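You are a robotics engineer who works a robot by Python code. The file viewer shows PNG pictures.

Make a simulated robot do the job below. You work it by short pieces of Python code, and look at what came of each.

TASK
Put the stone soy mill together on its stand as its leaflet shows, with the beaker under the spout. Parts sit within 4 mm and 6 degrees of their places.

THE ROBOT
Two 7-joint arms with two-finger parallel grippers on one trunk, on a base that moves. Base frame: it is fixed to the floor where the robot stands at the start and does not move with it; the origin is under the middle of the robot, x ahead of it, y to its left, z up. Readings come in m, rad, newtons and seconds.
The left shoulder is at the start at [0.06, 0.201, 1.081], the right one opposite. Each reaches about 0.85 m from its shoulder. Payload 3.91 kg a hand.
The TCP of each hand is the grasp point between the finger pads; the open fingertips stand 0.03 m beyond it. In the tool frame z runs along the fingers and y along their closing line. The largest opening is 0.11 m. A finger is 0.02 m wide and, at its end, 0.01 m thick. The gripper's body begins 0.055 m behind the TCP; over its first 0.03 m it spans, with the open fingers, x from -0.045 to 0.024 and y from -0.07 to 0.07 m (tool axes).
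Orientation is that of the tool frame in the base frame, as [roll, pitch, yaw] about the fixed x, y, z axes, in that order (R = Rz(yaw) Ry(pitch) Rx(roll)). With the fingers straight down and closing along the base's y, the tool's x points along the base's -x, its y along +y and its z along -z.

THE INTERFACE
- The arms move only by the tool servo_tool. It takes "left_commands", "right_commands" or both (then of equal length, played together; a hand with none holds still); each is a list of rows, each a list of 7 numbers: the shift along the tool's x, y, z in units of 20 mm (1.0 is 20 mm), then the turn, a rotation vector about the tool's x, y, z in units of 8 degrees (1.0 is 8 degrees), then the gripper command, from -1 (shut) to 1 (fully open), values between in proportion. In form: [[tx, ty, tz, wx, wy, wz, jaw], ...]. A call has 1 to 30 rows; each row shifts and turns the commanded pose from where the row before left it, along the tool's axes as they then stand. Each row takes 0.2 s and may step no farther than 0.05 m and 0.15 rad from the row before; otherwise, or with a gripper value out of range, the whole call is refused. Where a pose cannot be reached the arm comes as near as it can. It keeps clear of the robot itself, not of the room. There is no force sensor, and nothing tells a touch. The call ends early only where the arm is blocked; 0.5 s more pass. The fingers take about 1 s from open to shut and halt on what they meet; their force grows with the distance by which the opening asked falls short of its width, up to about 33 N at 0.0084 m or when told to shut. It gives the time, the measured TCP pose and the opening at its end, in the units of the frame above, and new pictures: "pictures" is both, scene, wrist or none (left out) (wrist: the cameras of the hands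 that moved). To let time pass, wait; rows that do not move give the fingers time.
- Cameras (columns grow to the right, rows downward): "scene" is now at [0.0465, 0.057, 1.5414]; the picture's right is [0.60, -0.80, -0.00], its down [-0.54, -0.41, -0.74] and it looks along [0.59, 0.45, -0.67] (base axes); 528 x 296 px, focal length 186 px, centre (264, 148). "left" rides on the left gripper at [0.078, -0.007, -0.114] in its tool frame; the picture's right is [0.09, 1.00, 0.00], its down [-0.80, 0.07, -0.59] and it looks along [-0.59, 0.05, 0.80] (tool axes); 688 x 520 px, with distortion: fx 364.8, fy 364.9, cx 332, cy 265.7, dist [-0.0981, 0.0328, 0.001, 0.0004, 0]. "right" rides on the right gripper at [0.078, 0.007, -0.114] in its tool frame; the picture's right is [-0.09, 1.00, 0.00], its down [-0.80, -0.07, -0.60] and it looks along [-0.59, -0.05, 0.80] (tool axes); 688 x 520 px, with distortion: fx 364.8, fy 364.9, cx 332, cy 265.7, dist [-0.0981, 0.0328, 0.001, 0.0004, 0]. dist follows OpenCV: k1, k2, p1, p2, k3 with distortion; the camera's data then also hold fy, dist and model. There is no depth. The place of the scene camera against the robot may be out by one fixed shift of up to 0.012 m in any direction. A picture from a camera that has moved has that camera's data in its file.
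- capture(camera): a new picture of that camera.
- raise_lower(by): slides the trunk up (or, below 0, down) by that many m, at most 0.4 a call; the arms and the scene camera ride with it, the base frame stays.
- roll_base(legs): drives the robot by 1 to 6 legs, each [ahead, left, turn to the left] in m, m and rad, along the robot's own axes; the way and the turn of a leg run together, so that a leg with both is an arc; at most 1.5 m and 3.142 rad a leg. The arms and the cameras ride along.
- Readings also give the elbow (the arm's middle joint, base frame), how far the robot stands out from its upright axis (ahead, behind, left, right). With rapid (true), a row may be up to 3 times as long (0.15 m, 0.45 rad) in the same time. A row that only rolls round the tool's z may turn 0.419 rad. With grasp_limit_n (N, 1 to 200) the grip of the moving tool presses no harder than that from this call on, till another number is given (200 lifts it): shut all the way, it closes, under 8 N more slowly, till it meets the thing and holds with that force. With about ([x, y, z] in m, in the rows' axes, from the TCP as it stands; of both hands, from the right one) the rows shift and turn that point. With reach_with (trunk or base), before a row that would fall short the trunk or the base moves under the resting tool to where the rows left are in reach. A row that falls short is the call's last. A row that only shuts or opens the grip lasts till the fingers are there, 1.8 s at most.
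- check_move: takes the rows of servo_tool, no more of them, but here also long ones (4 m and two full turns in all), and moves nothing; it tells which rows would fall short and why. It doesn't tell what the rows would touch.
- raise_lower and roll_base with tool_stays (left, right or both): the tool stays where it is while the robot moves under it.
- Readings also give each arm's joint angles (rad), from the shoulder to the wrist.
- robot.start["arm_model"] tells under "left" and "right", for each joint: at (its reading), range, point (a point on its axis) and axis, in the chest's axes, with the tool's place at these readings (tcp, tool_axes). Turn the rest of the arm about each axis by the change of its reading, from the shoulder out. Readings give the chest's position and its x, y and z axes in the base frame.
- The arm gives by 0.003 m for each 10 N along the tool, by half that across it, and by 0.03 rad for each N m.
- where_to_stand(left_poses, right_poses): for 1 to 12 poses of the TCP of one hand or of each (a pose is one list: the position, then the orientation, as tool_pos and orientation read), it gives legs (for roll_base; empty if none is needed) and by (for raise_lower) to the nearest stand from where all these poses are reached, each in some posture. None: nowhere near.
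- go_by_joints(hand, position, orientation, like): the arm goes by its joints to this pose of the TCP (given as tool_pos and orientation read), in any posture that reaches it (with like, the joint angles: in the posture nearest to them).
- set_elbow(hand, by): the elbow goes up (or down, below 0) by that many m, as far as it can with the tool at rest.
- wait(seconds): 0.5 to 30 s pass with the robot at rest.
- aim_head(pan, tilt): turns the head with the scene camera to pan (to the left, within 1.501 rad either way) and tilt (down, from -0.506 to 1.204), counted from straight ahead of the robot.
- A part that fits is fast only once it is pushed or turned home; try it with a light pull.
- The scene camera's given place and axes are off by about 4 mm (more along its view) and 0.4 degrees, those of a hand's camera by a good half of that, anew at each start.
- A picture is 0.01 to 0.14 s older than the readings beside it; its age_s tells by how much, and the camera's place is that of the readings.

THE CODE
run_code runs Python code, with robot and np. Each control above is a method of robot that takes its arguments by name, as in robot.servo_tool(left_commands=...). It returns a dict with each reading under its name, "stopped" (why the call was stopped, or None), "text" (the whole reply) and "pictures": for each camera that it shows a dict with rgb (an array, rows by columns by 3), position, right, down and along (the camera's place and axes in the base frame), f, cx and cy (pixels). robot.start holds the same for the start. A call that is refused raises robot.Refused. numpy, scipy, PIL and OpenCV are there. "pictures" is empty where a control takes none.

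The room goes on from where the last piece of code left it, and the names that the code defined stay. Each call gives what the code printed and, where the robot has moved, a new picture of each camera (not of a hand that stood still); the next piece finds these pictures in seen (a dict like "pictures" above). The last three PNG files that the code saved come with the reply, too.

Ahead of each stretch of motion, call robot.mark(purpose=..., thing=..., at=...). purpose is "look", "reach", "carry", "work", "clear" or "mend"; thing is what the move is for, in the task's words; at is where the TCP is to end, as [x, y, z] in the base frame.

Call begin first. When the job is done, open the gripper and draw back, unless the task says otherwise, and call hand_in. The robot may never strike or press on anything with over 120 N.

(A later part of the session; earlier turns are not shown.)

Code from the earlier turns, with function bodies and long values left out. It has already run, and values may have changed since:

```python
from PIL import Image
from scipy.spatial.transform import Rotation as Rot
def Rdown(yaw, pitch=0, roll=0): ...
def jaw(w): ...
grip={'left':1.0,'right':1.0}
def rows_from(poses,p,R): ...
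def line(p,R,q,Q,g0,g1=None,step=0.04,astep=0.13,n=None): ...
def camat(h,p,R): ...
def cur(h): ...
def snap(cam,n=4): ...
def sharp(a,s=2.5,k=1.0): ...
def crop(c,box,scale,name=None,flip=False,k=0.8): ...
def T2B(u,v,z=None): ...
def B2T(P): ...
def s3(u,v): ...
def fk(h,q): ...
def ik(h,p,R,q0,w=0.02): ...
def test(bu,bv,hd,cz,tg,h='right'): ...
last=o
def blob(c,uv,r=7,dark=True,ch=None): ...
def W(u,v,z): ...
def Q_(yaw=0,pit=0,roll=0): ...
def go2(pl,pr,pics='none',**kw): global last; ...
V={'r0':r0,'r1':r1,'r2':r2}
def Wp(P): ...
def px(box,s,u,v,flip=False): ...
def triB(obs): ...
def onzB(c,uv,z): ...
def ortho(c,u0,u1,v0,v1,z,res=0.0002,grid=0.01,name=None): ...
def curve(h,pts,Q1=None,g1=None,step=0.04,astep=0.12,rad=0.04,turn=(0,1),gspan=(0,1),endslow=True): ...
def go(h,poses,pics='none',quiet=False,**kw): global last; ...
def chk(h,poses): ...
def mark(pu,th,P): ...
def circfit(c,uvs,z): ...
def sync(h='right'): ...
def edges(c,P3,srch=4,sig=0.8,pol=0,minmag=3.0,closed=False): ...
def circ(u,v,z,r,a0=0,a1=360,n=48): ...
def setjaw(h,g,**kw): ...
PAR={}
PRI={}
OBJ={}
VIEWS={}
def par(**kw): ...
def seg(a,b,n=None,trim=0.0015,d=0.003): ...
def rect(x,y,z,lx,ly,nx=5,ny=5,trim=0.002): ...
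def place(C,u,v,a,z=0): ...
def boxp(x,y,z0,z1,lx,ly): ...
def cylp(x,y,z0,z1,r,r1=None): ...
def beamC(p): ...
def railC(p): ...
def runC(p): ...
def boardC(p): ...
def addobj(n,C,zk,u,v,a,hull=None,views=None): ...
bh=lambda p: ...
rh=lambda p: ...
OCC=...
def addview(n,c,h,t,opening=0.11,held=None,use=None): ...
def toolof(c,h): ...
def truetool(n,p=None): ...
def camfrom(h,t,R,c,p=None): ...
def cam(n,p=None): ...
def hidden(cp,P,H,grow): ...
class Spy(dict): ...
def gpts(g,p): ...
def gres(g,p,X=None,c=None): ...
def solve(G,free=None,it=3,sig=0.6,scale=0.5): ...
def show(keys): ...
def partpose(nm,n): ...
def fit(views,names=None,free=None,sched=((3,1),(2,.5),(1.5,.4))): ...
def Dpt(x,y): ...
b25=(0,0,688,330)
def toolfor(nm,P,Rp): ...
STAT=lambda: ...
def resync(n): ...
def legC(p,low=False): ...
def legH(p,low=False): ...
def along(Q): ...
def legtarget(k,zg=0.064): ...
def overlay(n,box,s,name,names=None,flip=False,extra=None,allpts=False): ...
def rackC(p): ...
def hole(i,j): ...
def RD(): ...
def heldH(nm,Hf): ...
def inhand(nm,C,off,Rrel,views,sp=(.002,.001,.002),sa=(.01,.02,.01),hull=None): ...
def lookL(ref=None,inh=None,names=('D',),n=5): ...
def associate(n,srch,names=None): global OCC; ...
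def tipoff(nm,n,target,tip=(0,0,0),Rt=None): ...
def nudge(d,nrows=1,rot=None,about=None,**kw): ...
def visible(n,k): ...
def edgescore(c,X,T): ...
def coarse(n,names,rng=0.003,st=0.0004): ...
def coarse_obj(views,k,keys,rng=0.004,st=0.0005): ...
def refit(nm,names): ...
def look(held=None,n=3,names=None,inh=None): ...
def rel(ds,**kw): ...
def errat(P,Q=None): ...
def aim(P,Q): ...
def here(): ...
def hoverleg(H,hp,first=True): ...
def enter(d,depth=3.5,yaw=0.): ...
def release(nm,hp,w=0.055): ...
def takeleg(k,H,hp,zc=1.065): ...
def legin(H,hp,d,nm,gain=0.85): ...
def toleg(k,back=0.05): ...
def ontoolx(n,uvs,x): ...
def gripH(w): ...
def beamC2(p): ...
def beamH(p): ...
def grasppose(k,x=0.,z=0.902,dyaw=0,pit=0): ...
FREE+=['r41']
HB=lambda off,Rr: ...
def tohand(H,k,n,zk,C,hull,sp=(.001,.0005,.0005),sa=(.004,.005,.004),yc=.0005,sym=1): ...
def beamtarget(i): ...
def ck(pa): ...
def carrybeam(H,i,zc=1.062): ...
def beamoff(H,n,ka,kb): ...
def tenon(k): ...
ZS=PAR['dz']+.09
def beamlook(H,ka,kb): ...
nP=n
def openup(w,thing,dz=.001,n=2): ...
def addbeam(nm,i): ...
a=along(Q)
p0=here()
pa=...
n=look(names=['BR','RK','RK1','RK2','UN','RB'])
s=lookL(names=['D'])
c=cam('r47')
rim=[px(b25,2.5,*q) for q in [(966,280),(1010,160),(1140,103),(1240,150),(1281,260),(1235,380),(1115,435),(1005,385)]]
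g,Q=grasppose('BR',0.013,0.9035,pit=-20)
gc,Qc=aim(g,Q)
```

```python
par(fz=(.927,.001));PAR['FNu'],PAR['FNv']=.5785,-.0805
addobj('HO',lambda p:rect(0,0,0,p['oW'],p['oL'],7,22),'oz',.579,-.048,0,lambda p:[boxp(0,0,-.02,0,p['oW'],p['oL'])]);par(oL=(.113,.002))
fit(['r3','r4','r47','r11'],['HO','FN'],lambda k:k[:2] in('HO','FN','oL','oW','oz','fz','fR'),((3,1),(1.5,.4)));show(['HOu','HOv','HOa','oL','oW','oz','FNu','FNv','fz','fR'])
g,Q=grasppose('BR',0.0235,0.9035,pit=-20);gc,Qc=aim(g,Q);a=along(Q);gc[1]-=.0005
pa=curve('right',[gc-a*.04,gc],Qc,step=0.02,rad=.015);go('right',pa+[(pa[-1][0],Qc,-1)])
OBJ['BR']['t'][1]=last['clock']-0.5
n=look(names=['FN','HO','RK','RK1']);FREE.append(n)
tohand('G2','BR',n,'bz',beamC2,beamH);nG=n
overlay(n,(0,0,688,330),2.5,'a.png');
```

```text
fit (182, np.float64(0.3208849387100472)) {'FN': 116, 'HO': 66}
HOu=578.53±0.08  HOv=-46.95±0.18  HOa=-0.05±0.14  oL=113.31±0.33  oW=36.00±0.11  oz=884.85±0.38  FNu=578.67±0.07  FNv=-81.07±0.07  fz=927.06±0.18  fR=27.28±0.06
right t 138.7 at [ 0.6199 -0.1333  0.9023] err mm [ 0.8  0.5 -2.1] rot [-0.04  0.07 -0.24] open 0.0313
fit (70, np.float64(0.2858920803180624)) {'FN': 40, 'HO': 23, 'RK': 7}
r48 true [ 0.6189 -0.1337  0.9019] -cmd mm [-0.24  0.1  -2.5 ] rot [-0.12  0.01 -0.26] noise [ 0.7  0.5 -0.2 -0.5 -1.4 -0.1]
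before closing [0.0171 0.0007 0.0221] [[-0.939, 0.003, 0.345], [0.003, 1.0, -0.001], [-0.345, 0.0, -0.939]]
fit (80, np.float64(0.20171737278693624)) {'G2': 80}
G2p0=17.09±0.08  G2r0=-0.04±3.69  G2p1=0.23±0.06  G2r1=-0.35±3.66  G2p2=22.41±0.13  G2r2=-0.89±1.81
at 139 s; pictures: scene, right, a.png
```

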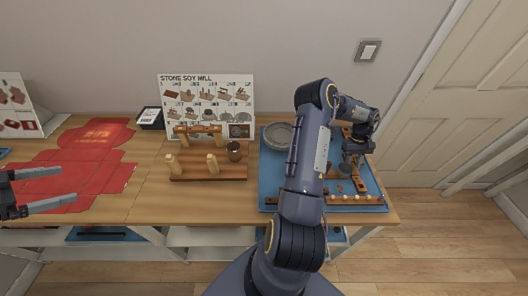

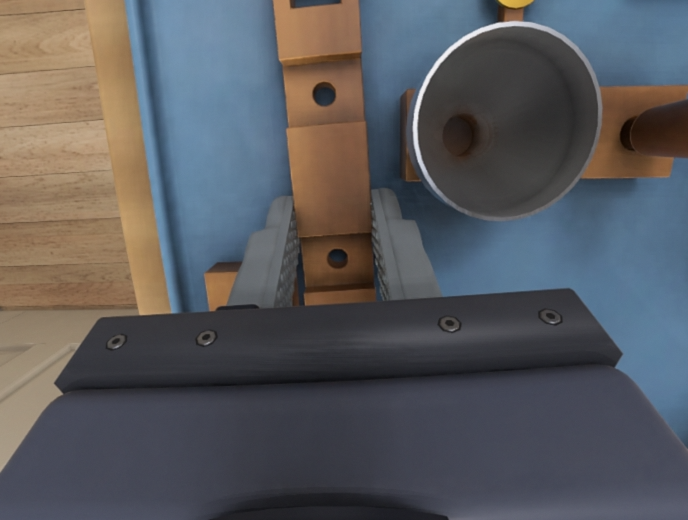

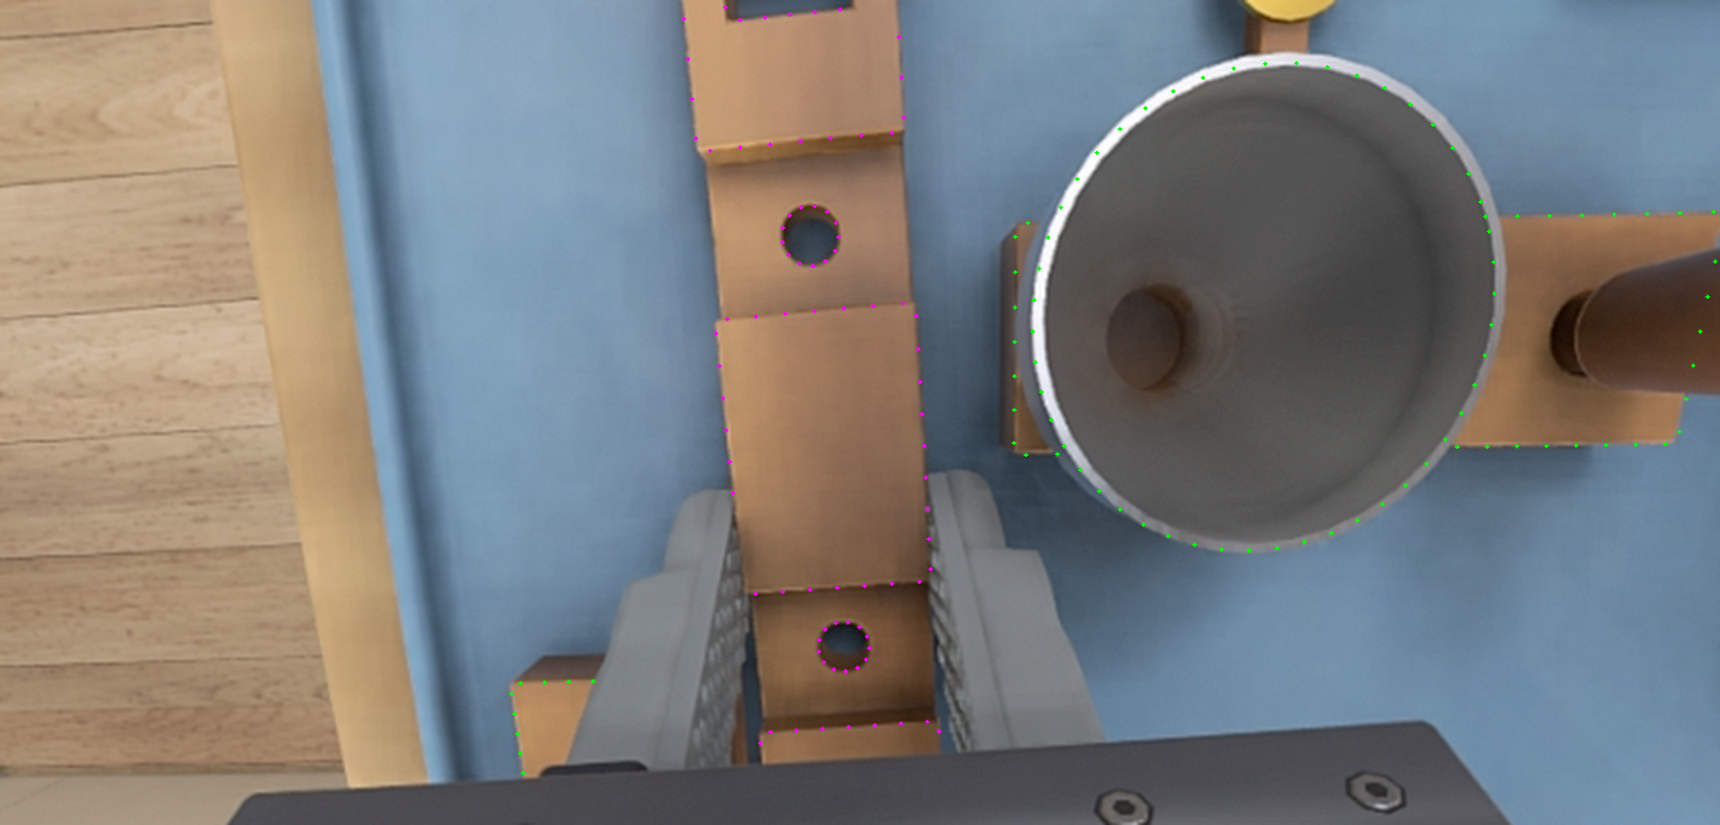

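```python
bp,bR=beamtarget(-1);t,R=aim(*toolfor('G2',bp+[0,0,.016+.006],bR));p0=here()
pa=curve('right',[p0+[.008,0,.05],[p0[0]+.008,p0[1],1.068],[t[0],t[1],1.07],t],R,rad=[.02,.05,.03],turn=(.22,.9),astep=.1,step=.036)
mark('carry','notched beam',t-[0,0,.022]);print(len(pa))
if not chk('right',pa): raise Exception('reach')
go('right',pa);print(last['right_joint angles'])
def beamlook(H,ka,kb,first=False):
    st=['D','S1','S2','S3','S4','BF']
    n=look(heldH(H,beamH(PAR)),names=st,inh=H)
    s=lookL(n,H,['D','S3','S4','BF'] if not first else ['D','S3'])
    if first: fit([n],[H],lambda k:k.startswith(H),((2.5,1),(1.5,.4)))
    fit([n,s],[H]+st,lambda k:k.startswith(n+'_') or k.startswith(s+'_') or (first and (k.startswith(H) or k.startswith('BF'))),((1.5,.4),(1.5,.4)))
    d=beamoff(H,n,ka,kb);overlay(n,(0,0,688,330),2.5,'a.png',extra=[tenon(ka)]);overlay(s,(200,40,480,220),5,'b.png',flip=True);return n,d
n,d=beamlook('G2','S2','S1',True);FREE.append(n);show([x for x in PAR if x.startswith('G2') or x.startswith('BF')])
```

```text
25
right t 144.5 at [0.5807 0.5358 1.0396] err mm [-1.  -0.3  2. ] rot [ 0.37  0.12 -0.25] open 0.0312
[-0.52, 0.895, -0.67, 1.121, -0.061, 1.534, -0.695]
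fit (217, np.float64(0.18355865714664543)) {'BF': 116, 'D': 30, 'S3': 36, 'S4': 35}
r49 true [0.5815 0.5366 1.0399] -cmd mm [-0.14  0.56  2.28] rot [ 0.18 -0.1  -0.21] noise [ 0.6 -0.1  0.3 -5.4  0.8 -1.8]
fit (141, np.float64(0.09596072630143594)) {'D': 86, 'S3': 55}
fit (75, np.float64(0.29062759381246567)) {'G2': 75}
fit (885, np.float64(0.1863146618133293)) {'BF': 231, 'D': 116, 'G2': 203, 'S1': 106, 'S2': 92, 'S3': 90, 'S4': 47}
near end [-1.99 -0.63  8.73] far end [-1.79 -0.91 10.05] rot [ 0.5   0.13 -0.14]
BFu=732.56±0.13  BFv=515.44±0.11  BFa=90.99±0.09  G2p0=17.23±0.07  G2r0=0.19±3.41  G2p1=0.57±0.07  G2r1=-0.80±1.65  G2p2=22.39±0.13  G2r2=-0.96±1.86
at 145 s; pictures: scene, right, a.png, b.png
```

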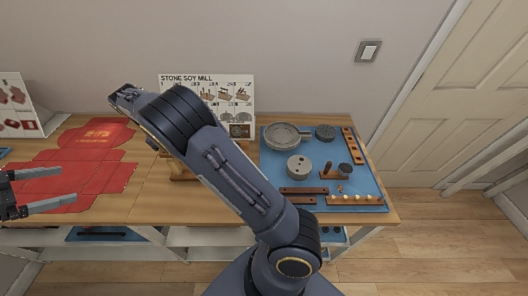

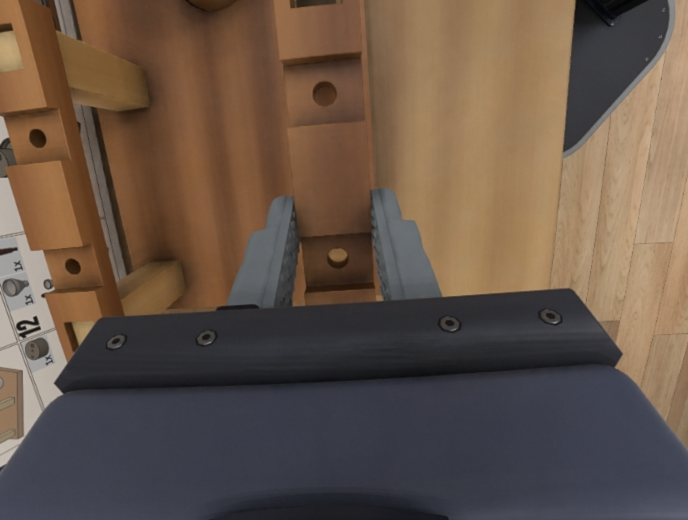

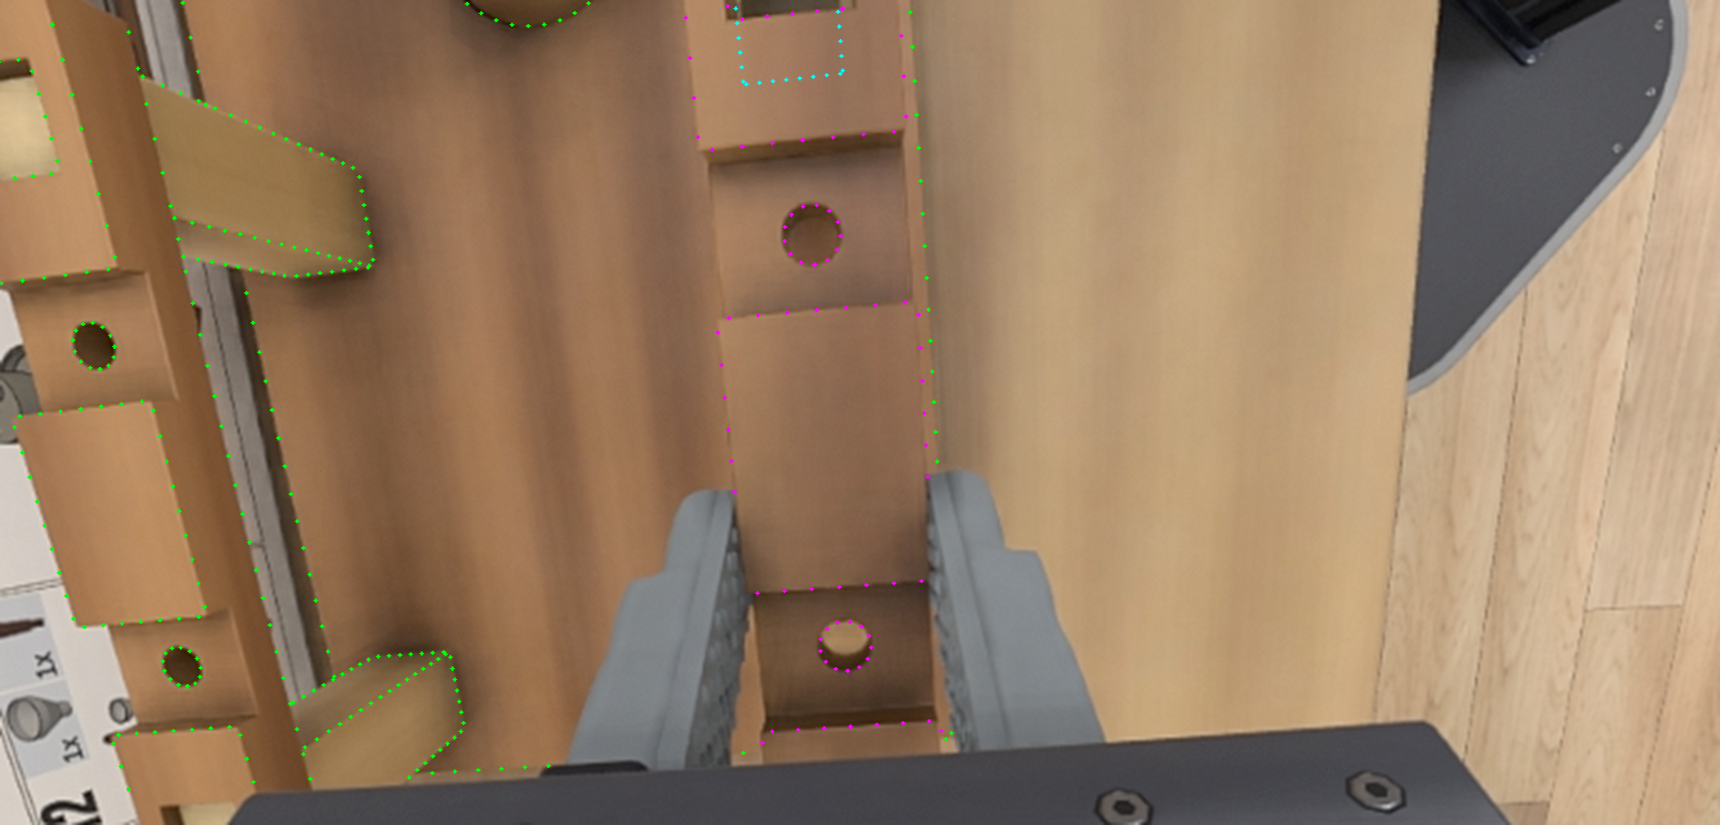

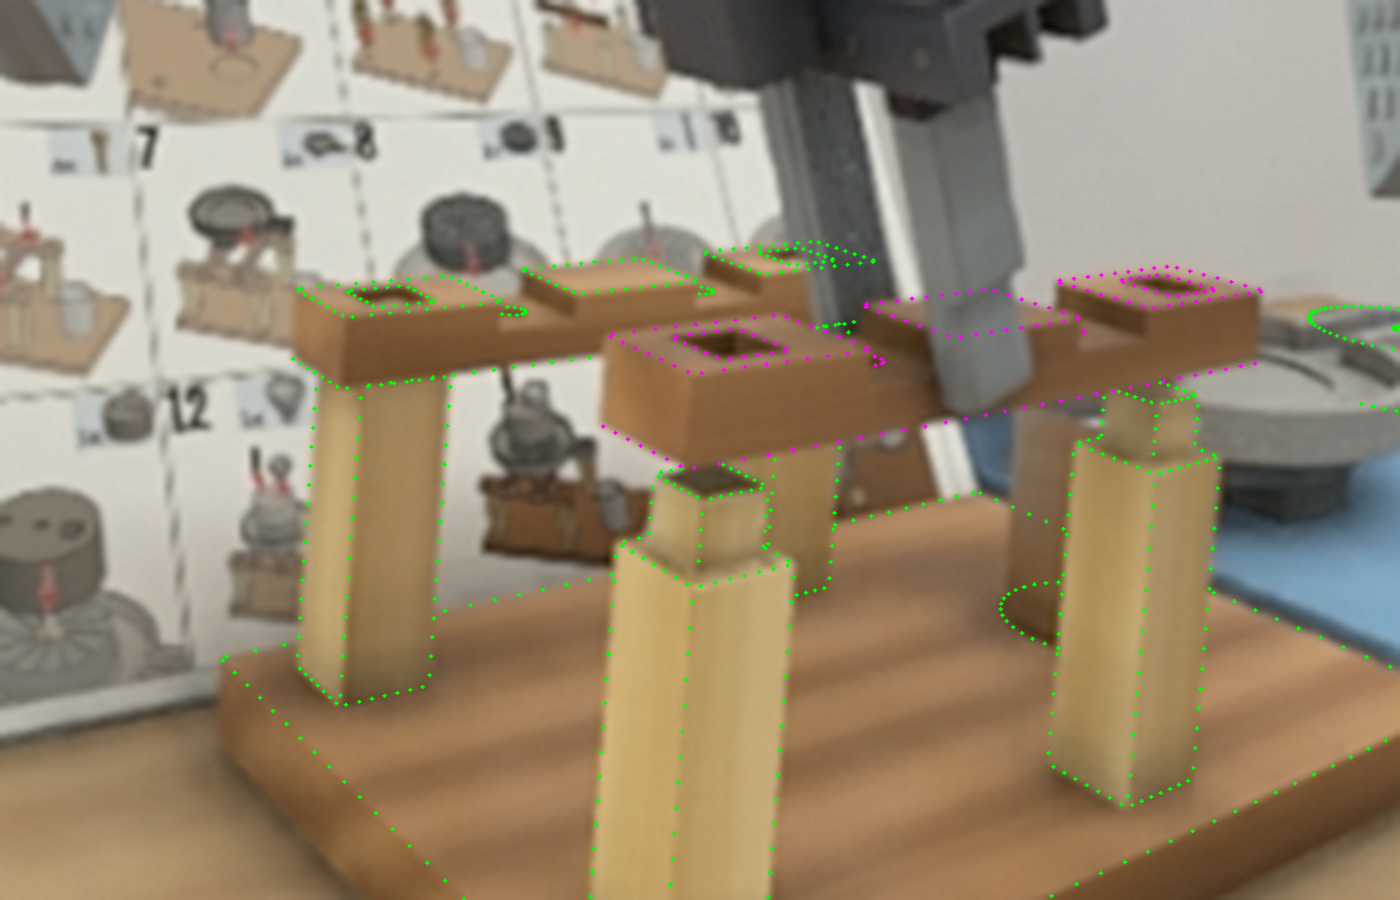

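```python
def enter(d,depth=3.5,rot=(0,0,0),about=None):
    p,R=cur('right');M=Rot.from_rotvec(Wp(np.radians(rot))).as_matrix();Q=M@R
    if about is not None: a=Wp(about);p=M@(p-a)+a
    c=-np.array([d[0],d[1],0.])
    zs=[-(d[2]-2.5)*.6,-(d[2]-2),-(d[2]-.6),-(d[2]+1.2),-(d[2]+depth)]
    return go('right',[(p+Wp((c+[0,0,z])/1000),Q,grip['right']) for z in zs])
dm=d.mean(0);P,M=partpose('G2',n)
enter([dm[0]*.9,dm[1]*.85,dm[2]],rot=(-.35,0,.1),about=P-[0,0,.02])
n,d=beamlook('G2','S2','S1')
```

```text
right t 145.8 at [0.5833 0.5366 1.0245] err mm [-0.  -0.4 -0.1] rot [ 0.09 -0.   -0.31] open 0.0312
fit (192, np.float64(0.17458217602977608)) {'BF': 87, 'D': 29, 'S3': 34, 'S4': 42}
r50 true [0.5842 0.5373 1.0248] -cmd mm [0.85 0.33 0.17] rot [ 0.13 -0.07 -0.37] noise [-0.   0.1  0.1 -1.6 -2.   0.4]
fit (268, np.float64(0.15684749639549925)) {'BF': 118, 'D': 84, 'S3': 57, 'S4': 9}
fit (790, np.float64(0.20351581393401527)) {'BF': 204, 'D': 111, 'G2': 197, 'S1': 77, 'S2': 63, 'S3': 88, 'S4': 50}
near end [ 0.63  0.29 -5.11] far end [ 1.01  0.02 -5.36] rot [-0.1   0.22 -0.21]
at 146 s; pictures: scene, right, a.png, b.png
```

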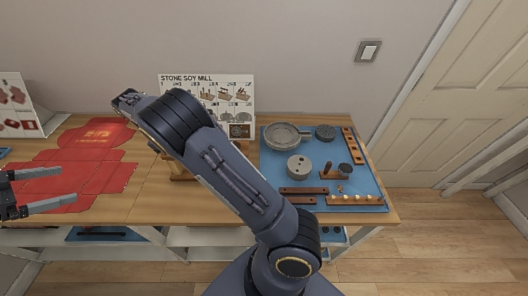

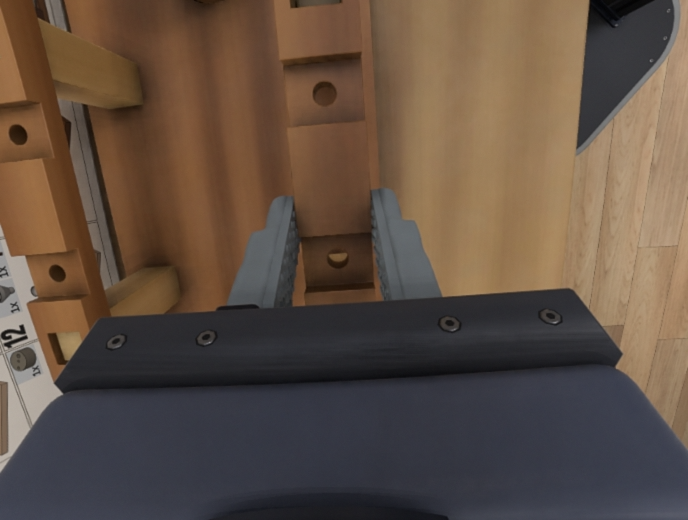

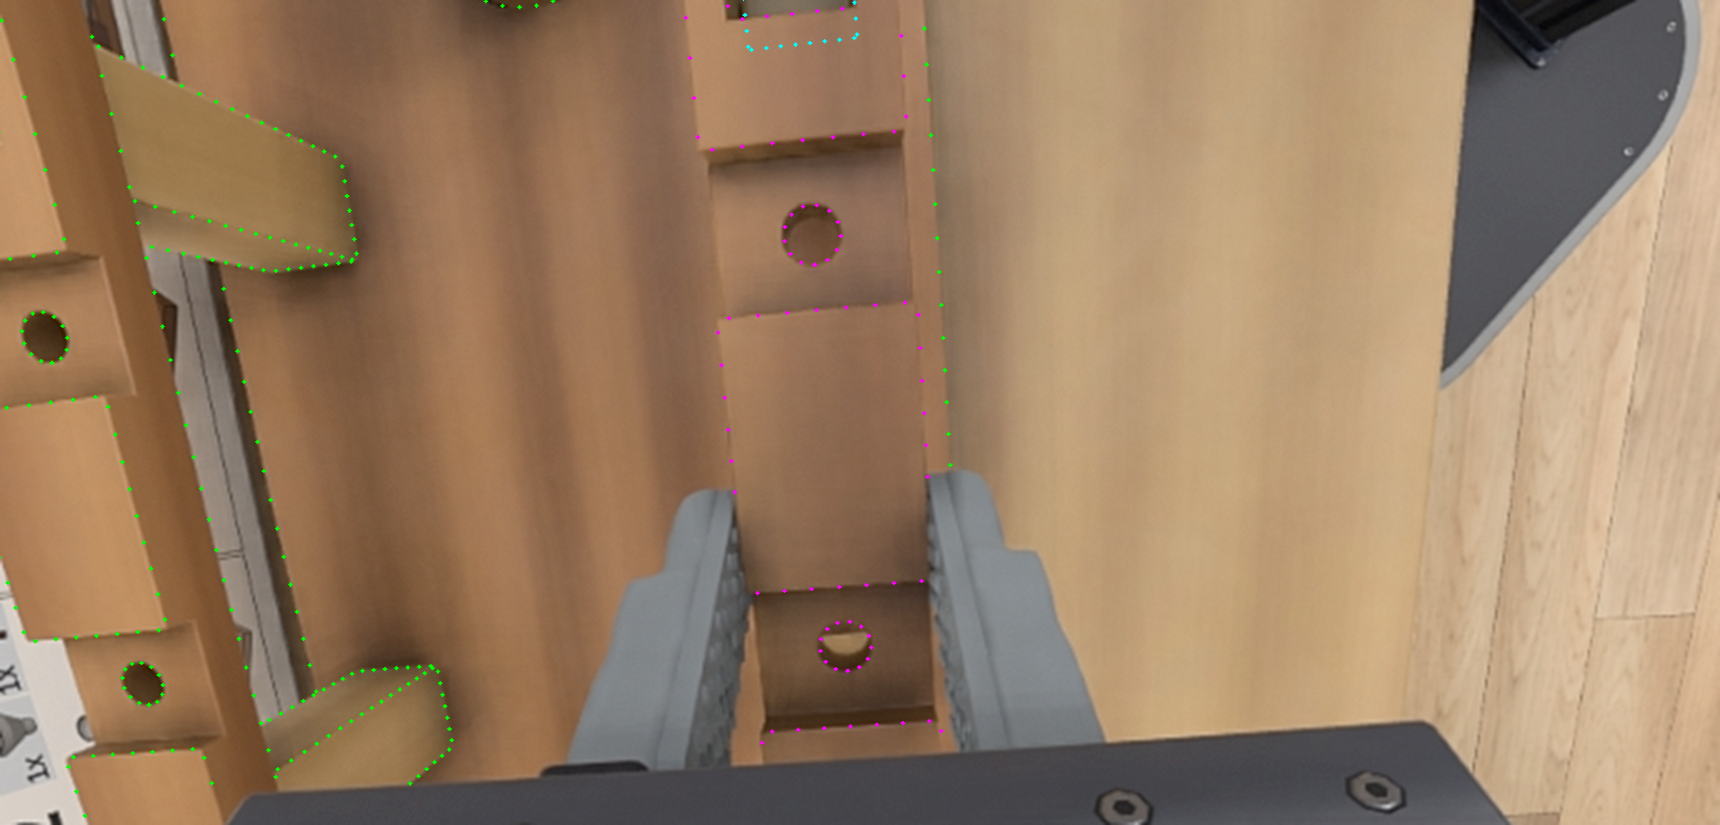

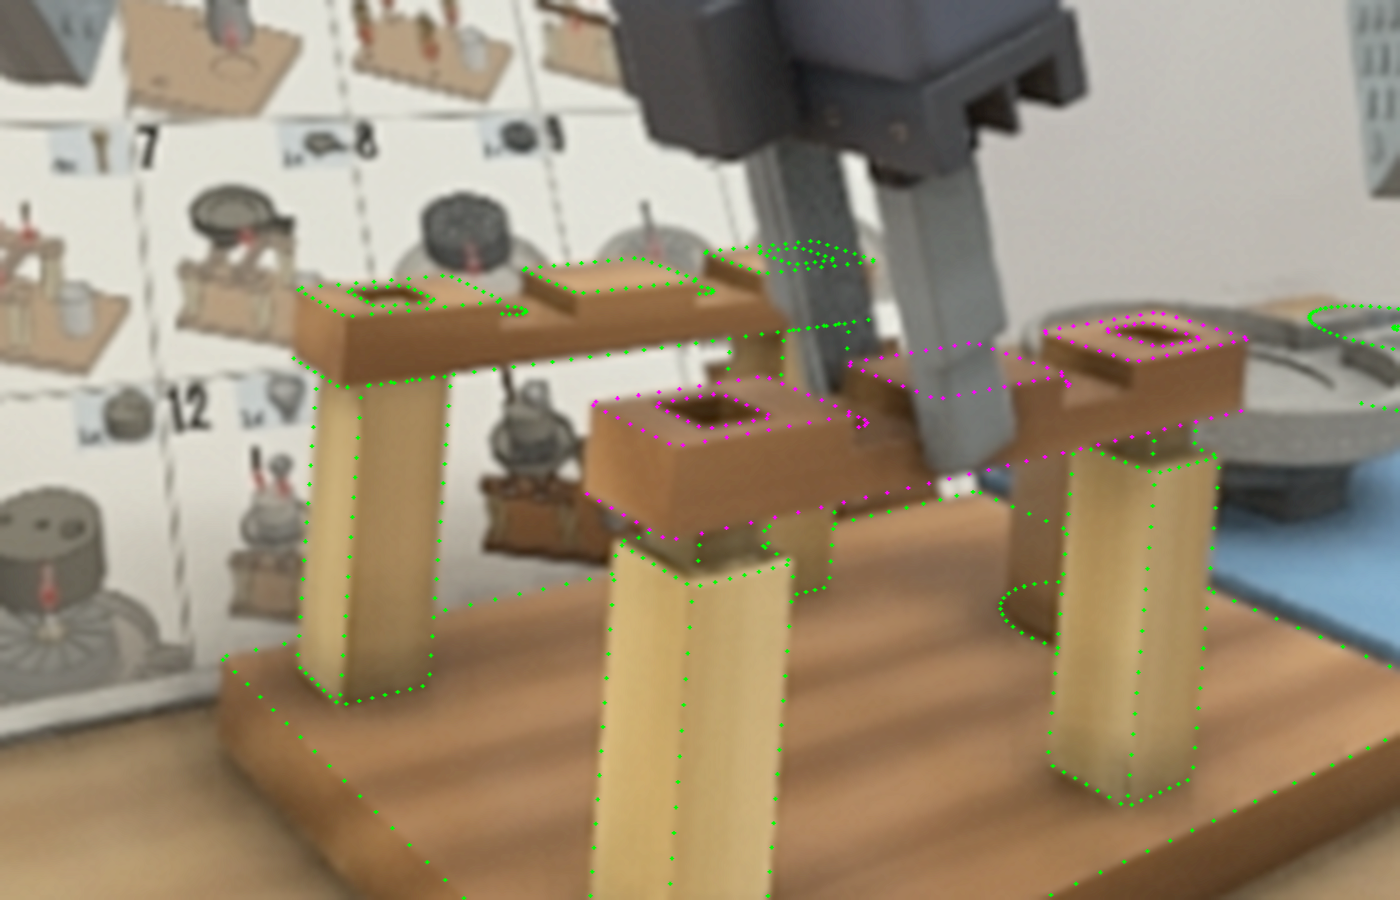

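```python
FREE.append(n);mark('work','notched beam',here()-[0,0,.011])
rel([[-.6,0,-4],[-.9,0,-9],[-.9,0,-12.5],[-.9,0,-15]])
n,d=beamlook('G2','S2','S1')
par(rH=(.02,.0005))
def railC2(p): return railC(p)+rect(0,0,-p['rH'],p['rL'],p['rW'],25,6)
def railH(p): return [boxp(0,0,-p['rH'],0,p['rL'],p['rW'])]
for k in('RA','RB'):
    OBJ[k]['f']=lambda p,k=k:place(railC2(p),p[k+'u'],p[k+'v'],p[k+'a'],p['rz']);OBJ[k]['hull']=lambda p,k=k:place(railH(p),p[k+'u'],p[k+'v'],p[k+'a'],p['rz'])
fit(['r1','r2','r41','r42','l1','l0'],['RA','RB'],lambda k:k=='rH',((2,.5),));show(['rH','rz','RAu','RAv','RAa','RBu','RBv','RBa','rL','rW','rs','rh','bh'])
g,Q=grasppose('RA',-0.008,0.9025);gc,Qc=aim(g,Q);p0=here();a=along(cur('right')[1])
pa=curve('right',[p0-a*.065,[gc[0]+.01,gc[1]+.02,1.03],gc+[0,0,.04]],Qc,jaw(0.031),rad=[.03,.06],turn=(.15,.8),gspan=(.3,.8),step=.035)
print(len(pa),ck(pa+curve('right',[gc],Qc)[-1:]))
```

```text
right t 146.9 at [0.5831 0.5372 1.0137] err mm [0.7 0.3 4.1] rot [ 0.15 -0.11 -0.33] open 0.0312
fit (168, np.float64(0.18108116218495657)) {'BF': 65, 'D': 28, 'S3': 31, 'S4': 44}
r51 true [0.5828 0.5371 1.0141] -cmd mm [0.42 0.19 4.53] rot [ 0.19 -0.26 -0.29] noise [ 0.1 -0.1  0.2 -0.4 -1.2 -0.4]
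fit (246, np.float64(0.1603187857627308)) {'BF': 113, 'D': 75, 'S3': 58}
fit (705, np.float64(0.18477391466653448)) {'BF': 176, 'D': 104, 'G2': 189, 'S1': 58, 'S2': 51, 'S3': 83, 'S4': 44}
near end [ -0.4    0.26 -15.87] far end [ -0.18  -0.02 -15.98] rot [-0.05  0.05 -0.15]
fit (781, np.float64(0.1673192041581196)) {'RA': 383, 'RB': 398}
rH=19.49±0.16  rz=887.01±0.25  RAu=464.06±0.21  RAv=141.86±0.25  RAa=89.88±0.04  RBu=504.63±0.21  RBv=86.44±0.24  RBa=89.95±0.04  rL=189.71±0.17  rW=23.79±0.06  rs=150.01±0.15  rh=4.55±0.04  bh=4.65±0.03
17 every row is in reach
at 147 s; pictures: scene, right, a.png, b.png
```

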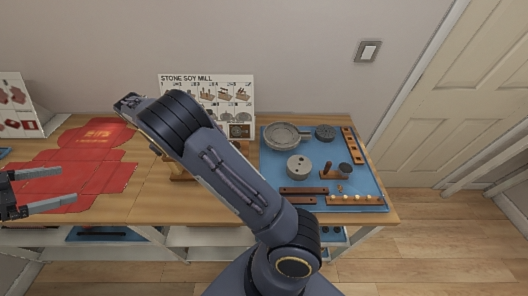

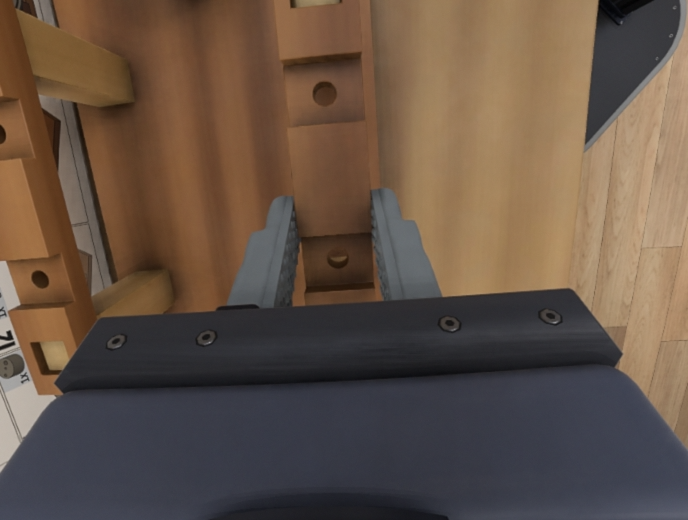

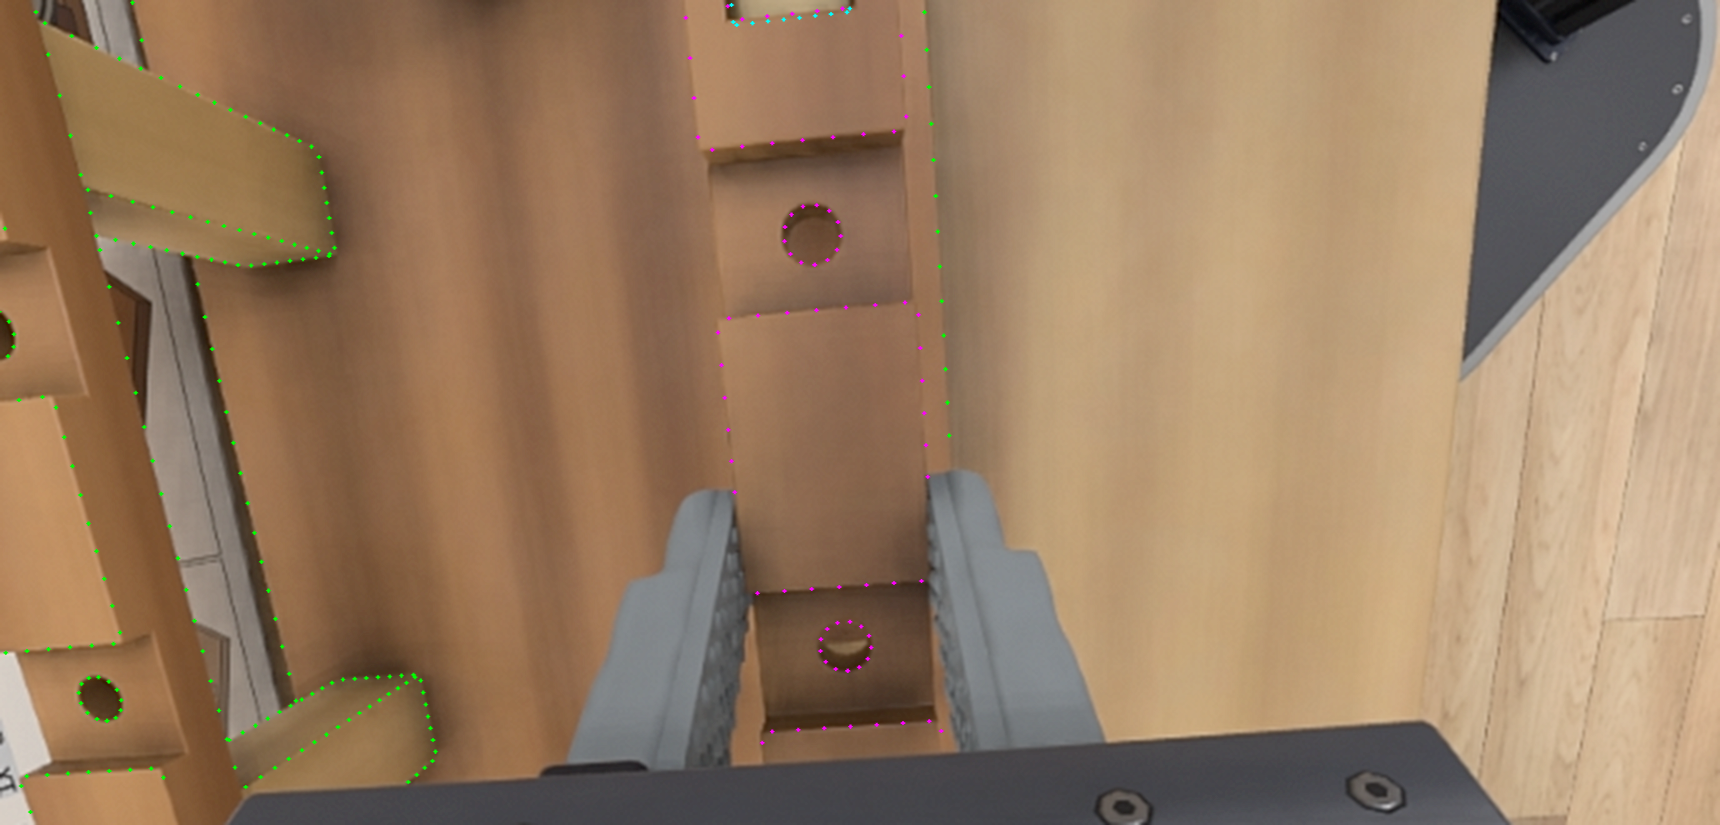

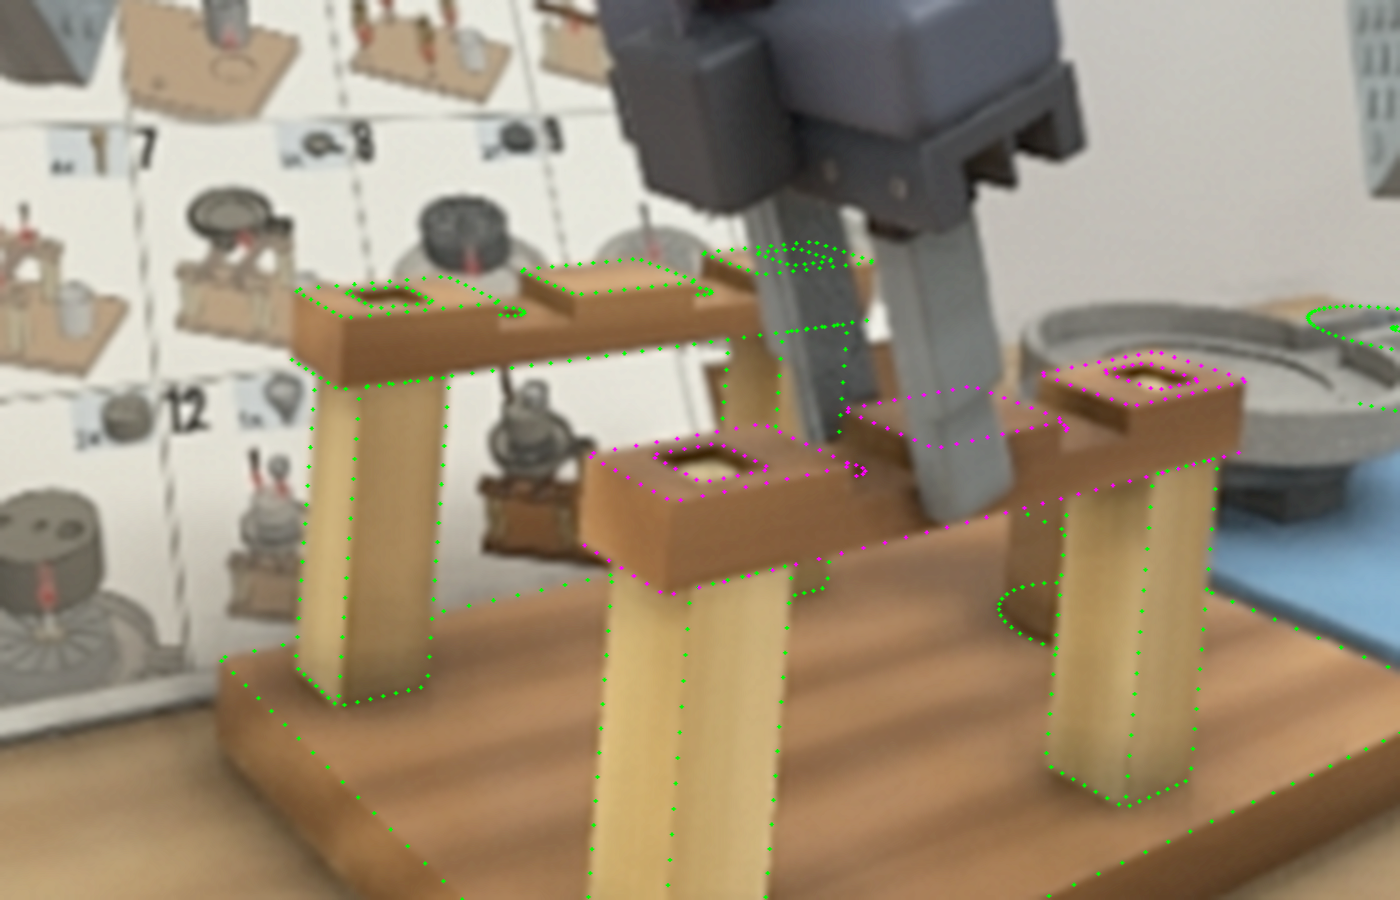

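```python
openup(0.05,'notched beam',dz=.002);addbeam('BN',-1)
p0=here();a=along(cur('right')[1])
pa=curve('right',[p0-a*.065,[gc[0]+.01,gc[1]+.02,1.04],gc+[0,0,.04]],Qc,jaw(0.031),rad=[.03,.06],turn=(.15,.8),gspan=(.3,.8),step=.035)
mark('reach','cross rail',g)
if not chk('right',pa): raise Exception
go('right',pa);print(last['right_joint angles'])
n=look(names=['RA','RB','UN','HO']);overlay(n,(0,0,688,330),2.5,'a.png');
s=lookL(names=['D']);overlay(s,(200,0,480,200),4,'b.png',flip=True);
```

```text
right t 147.7 at [0.583  0.5376 1.0106] err mm [ 0.6  0.7 -1. ] rot [ 0.21 -0.05 -0.35] open 0.0504
right t 151.5 at [0.4598 0.1344 0.9437] err mm [-4.6  0.7 -0.5] rot [ 0.19 -0.15  0.04] open 0.031
[-0.595, -0.737, -1.101, 2.506, -1.1, 1.155, -0.59]
fit (140, np.float64(0.18011496173298375)) {'RA': 54, 'RB': 36, 'UN': 50}
r52 true [0.4622 0.1347 0.9428] -cmd mm [-2.22  0.95 -1.36] rot [ 0.22 -0.39  0.02] noise [ 0.6 -0.2 -0.8  0.6 -1.2 -0.3]
fit (78, np.float64(0.06389048595862391)) {'D': 78}
at 152 s; pictures: scene, right, a.png, b.png
```

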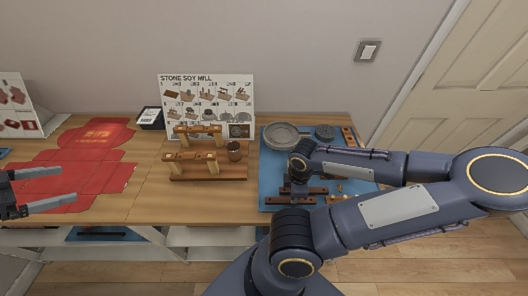

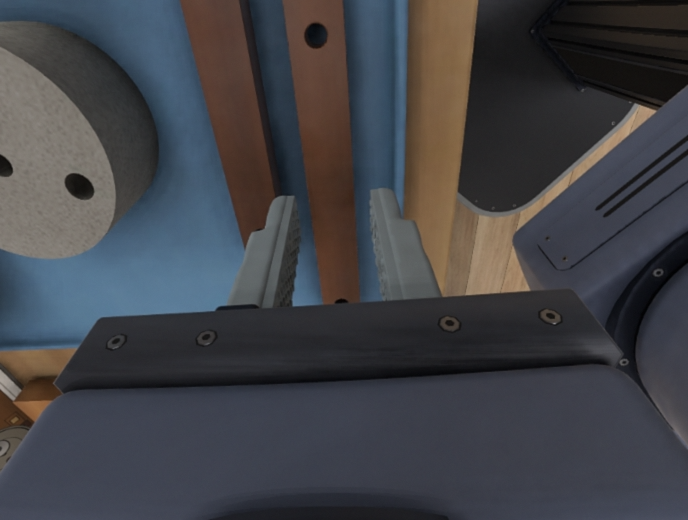

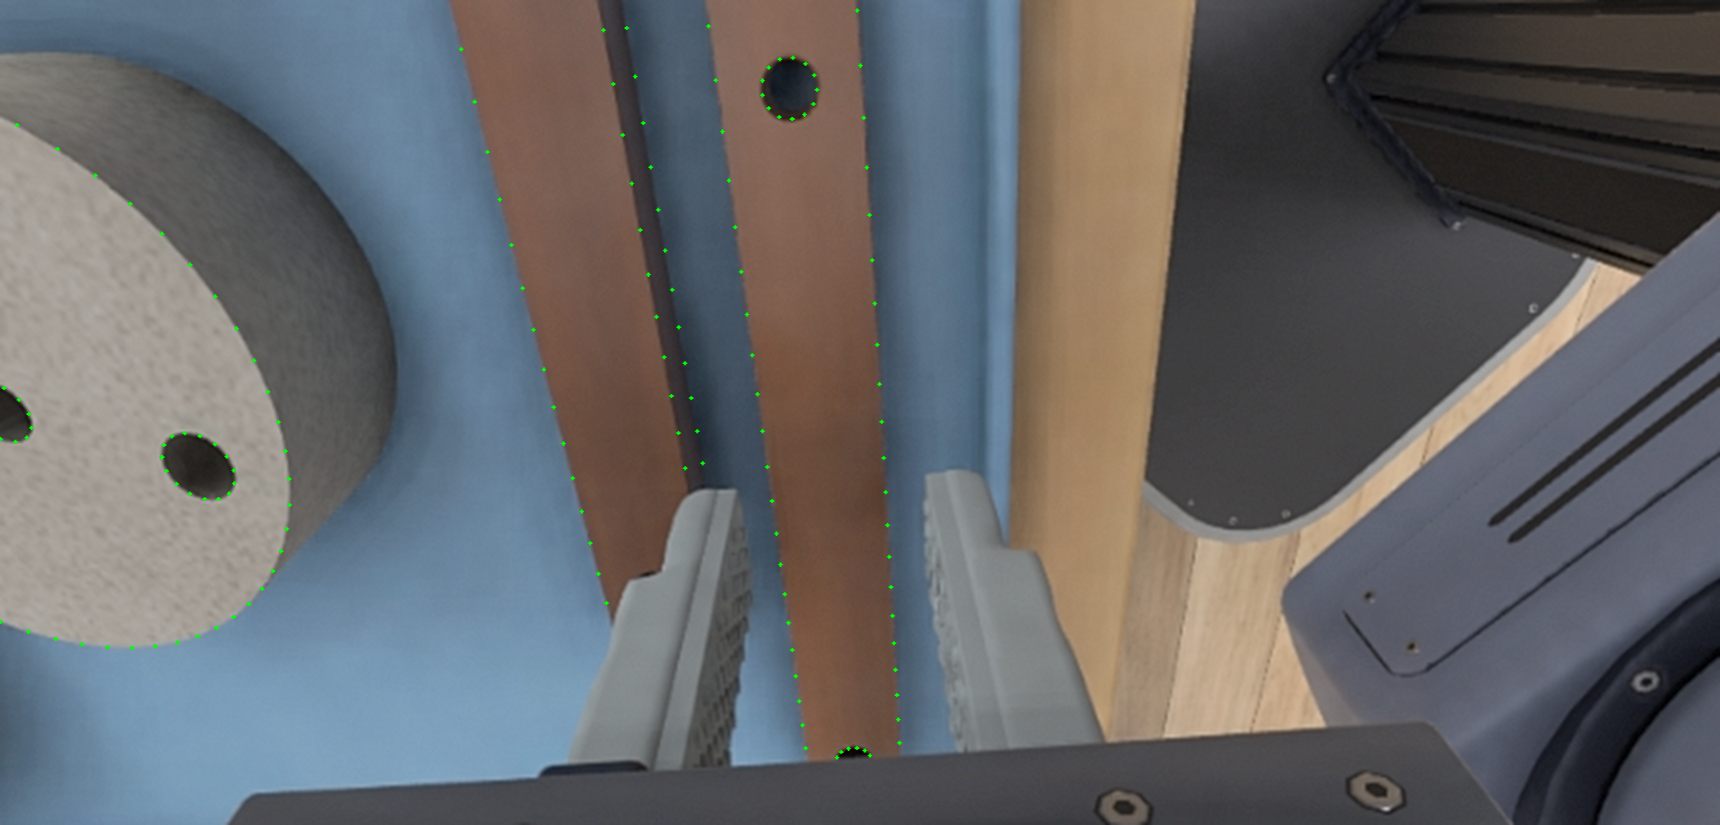

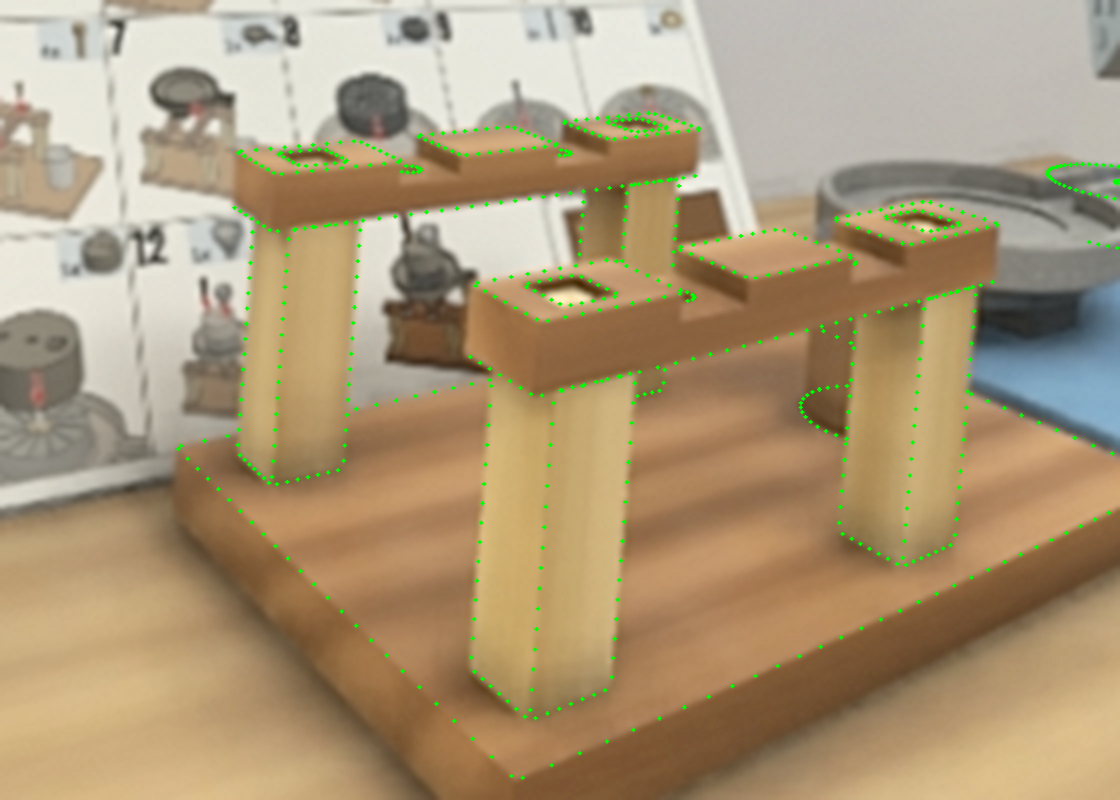

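```python
FREE.append(n)
def aimfrom(n,P,Q):
    t,R=truetool(n);q,Qc=VIEWS[n]['cmd'];return np.array(P)-B2T(t-q),(R@Qc.T).T@Q
def takerail(k,H,n,refs):
    g,Q=grasppose(k,-0.008,0.9025);gc,Qc=aimfrom(n,g,Q);Qc=aim(g,Q)[1]
    pa=curve('right',[gc+[0,0,.025],gc],Qc,step=0.015,rad=.008);go('right',pa+[(pa[-1][0],Qc,-1)])
    OBJ[k]['t'][1]=last['clock']-0.5
    n=look(names=refs);FREE.append(n)
    tohand(H,k,n,'rz',railC2,railH);overlay(n,(0,0,688,330),2,'a.png');return n
PAR['rH']=.02
nG=takerail('RA','J1',n,['RB','UN','HO'])
```

```text
right t 154.0 at [0.4646 0.1334 0.9035] err mm [-2.2  0.5 -0.4] rot [ 0.18 -0.32 -0.1 ] open 0.0232
fit (70, np.float64(0.15618903222338448)) {'RB': 34, 'UN': 36}
r53 true [0.4661 0.1339 0.9035] -cmd mm [-0.66  0.96 -0.34] rot [ 0.17 -0.32 -0.13] noise [-0.1 -0.2  0.3  0.2 -0.9  0.5]
before closing [-0.008   0.0021  0.0165] [[-1.0, 0.002, 0.0], [0.002, 1.0, 0.001], [-0.0, 0.001, -1.0]]
fit (34, np.float64(0.2596161215095105)) {'J1': 34}
J1p0=-8.18±0.12  J1r0=0.03±4.00  J1p1=0.33±0.11  J1r1=0.46±4.61  J1p2=16.42±0.39  J1r2=-1.01±1.70
at 154 s; pictures: scene, right, a.png
```

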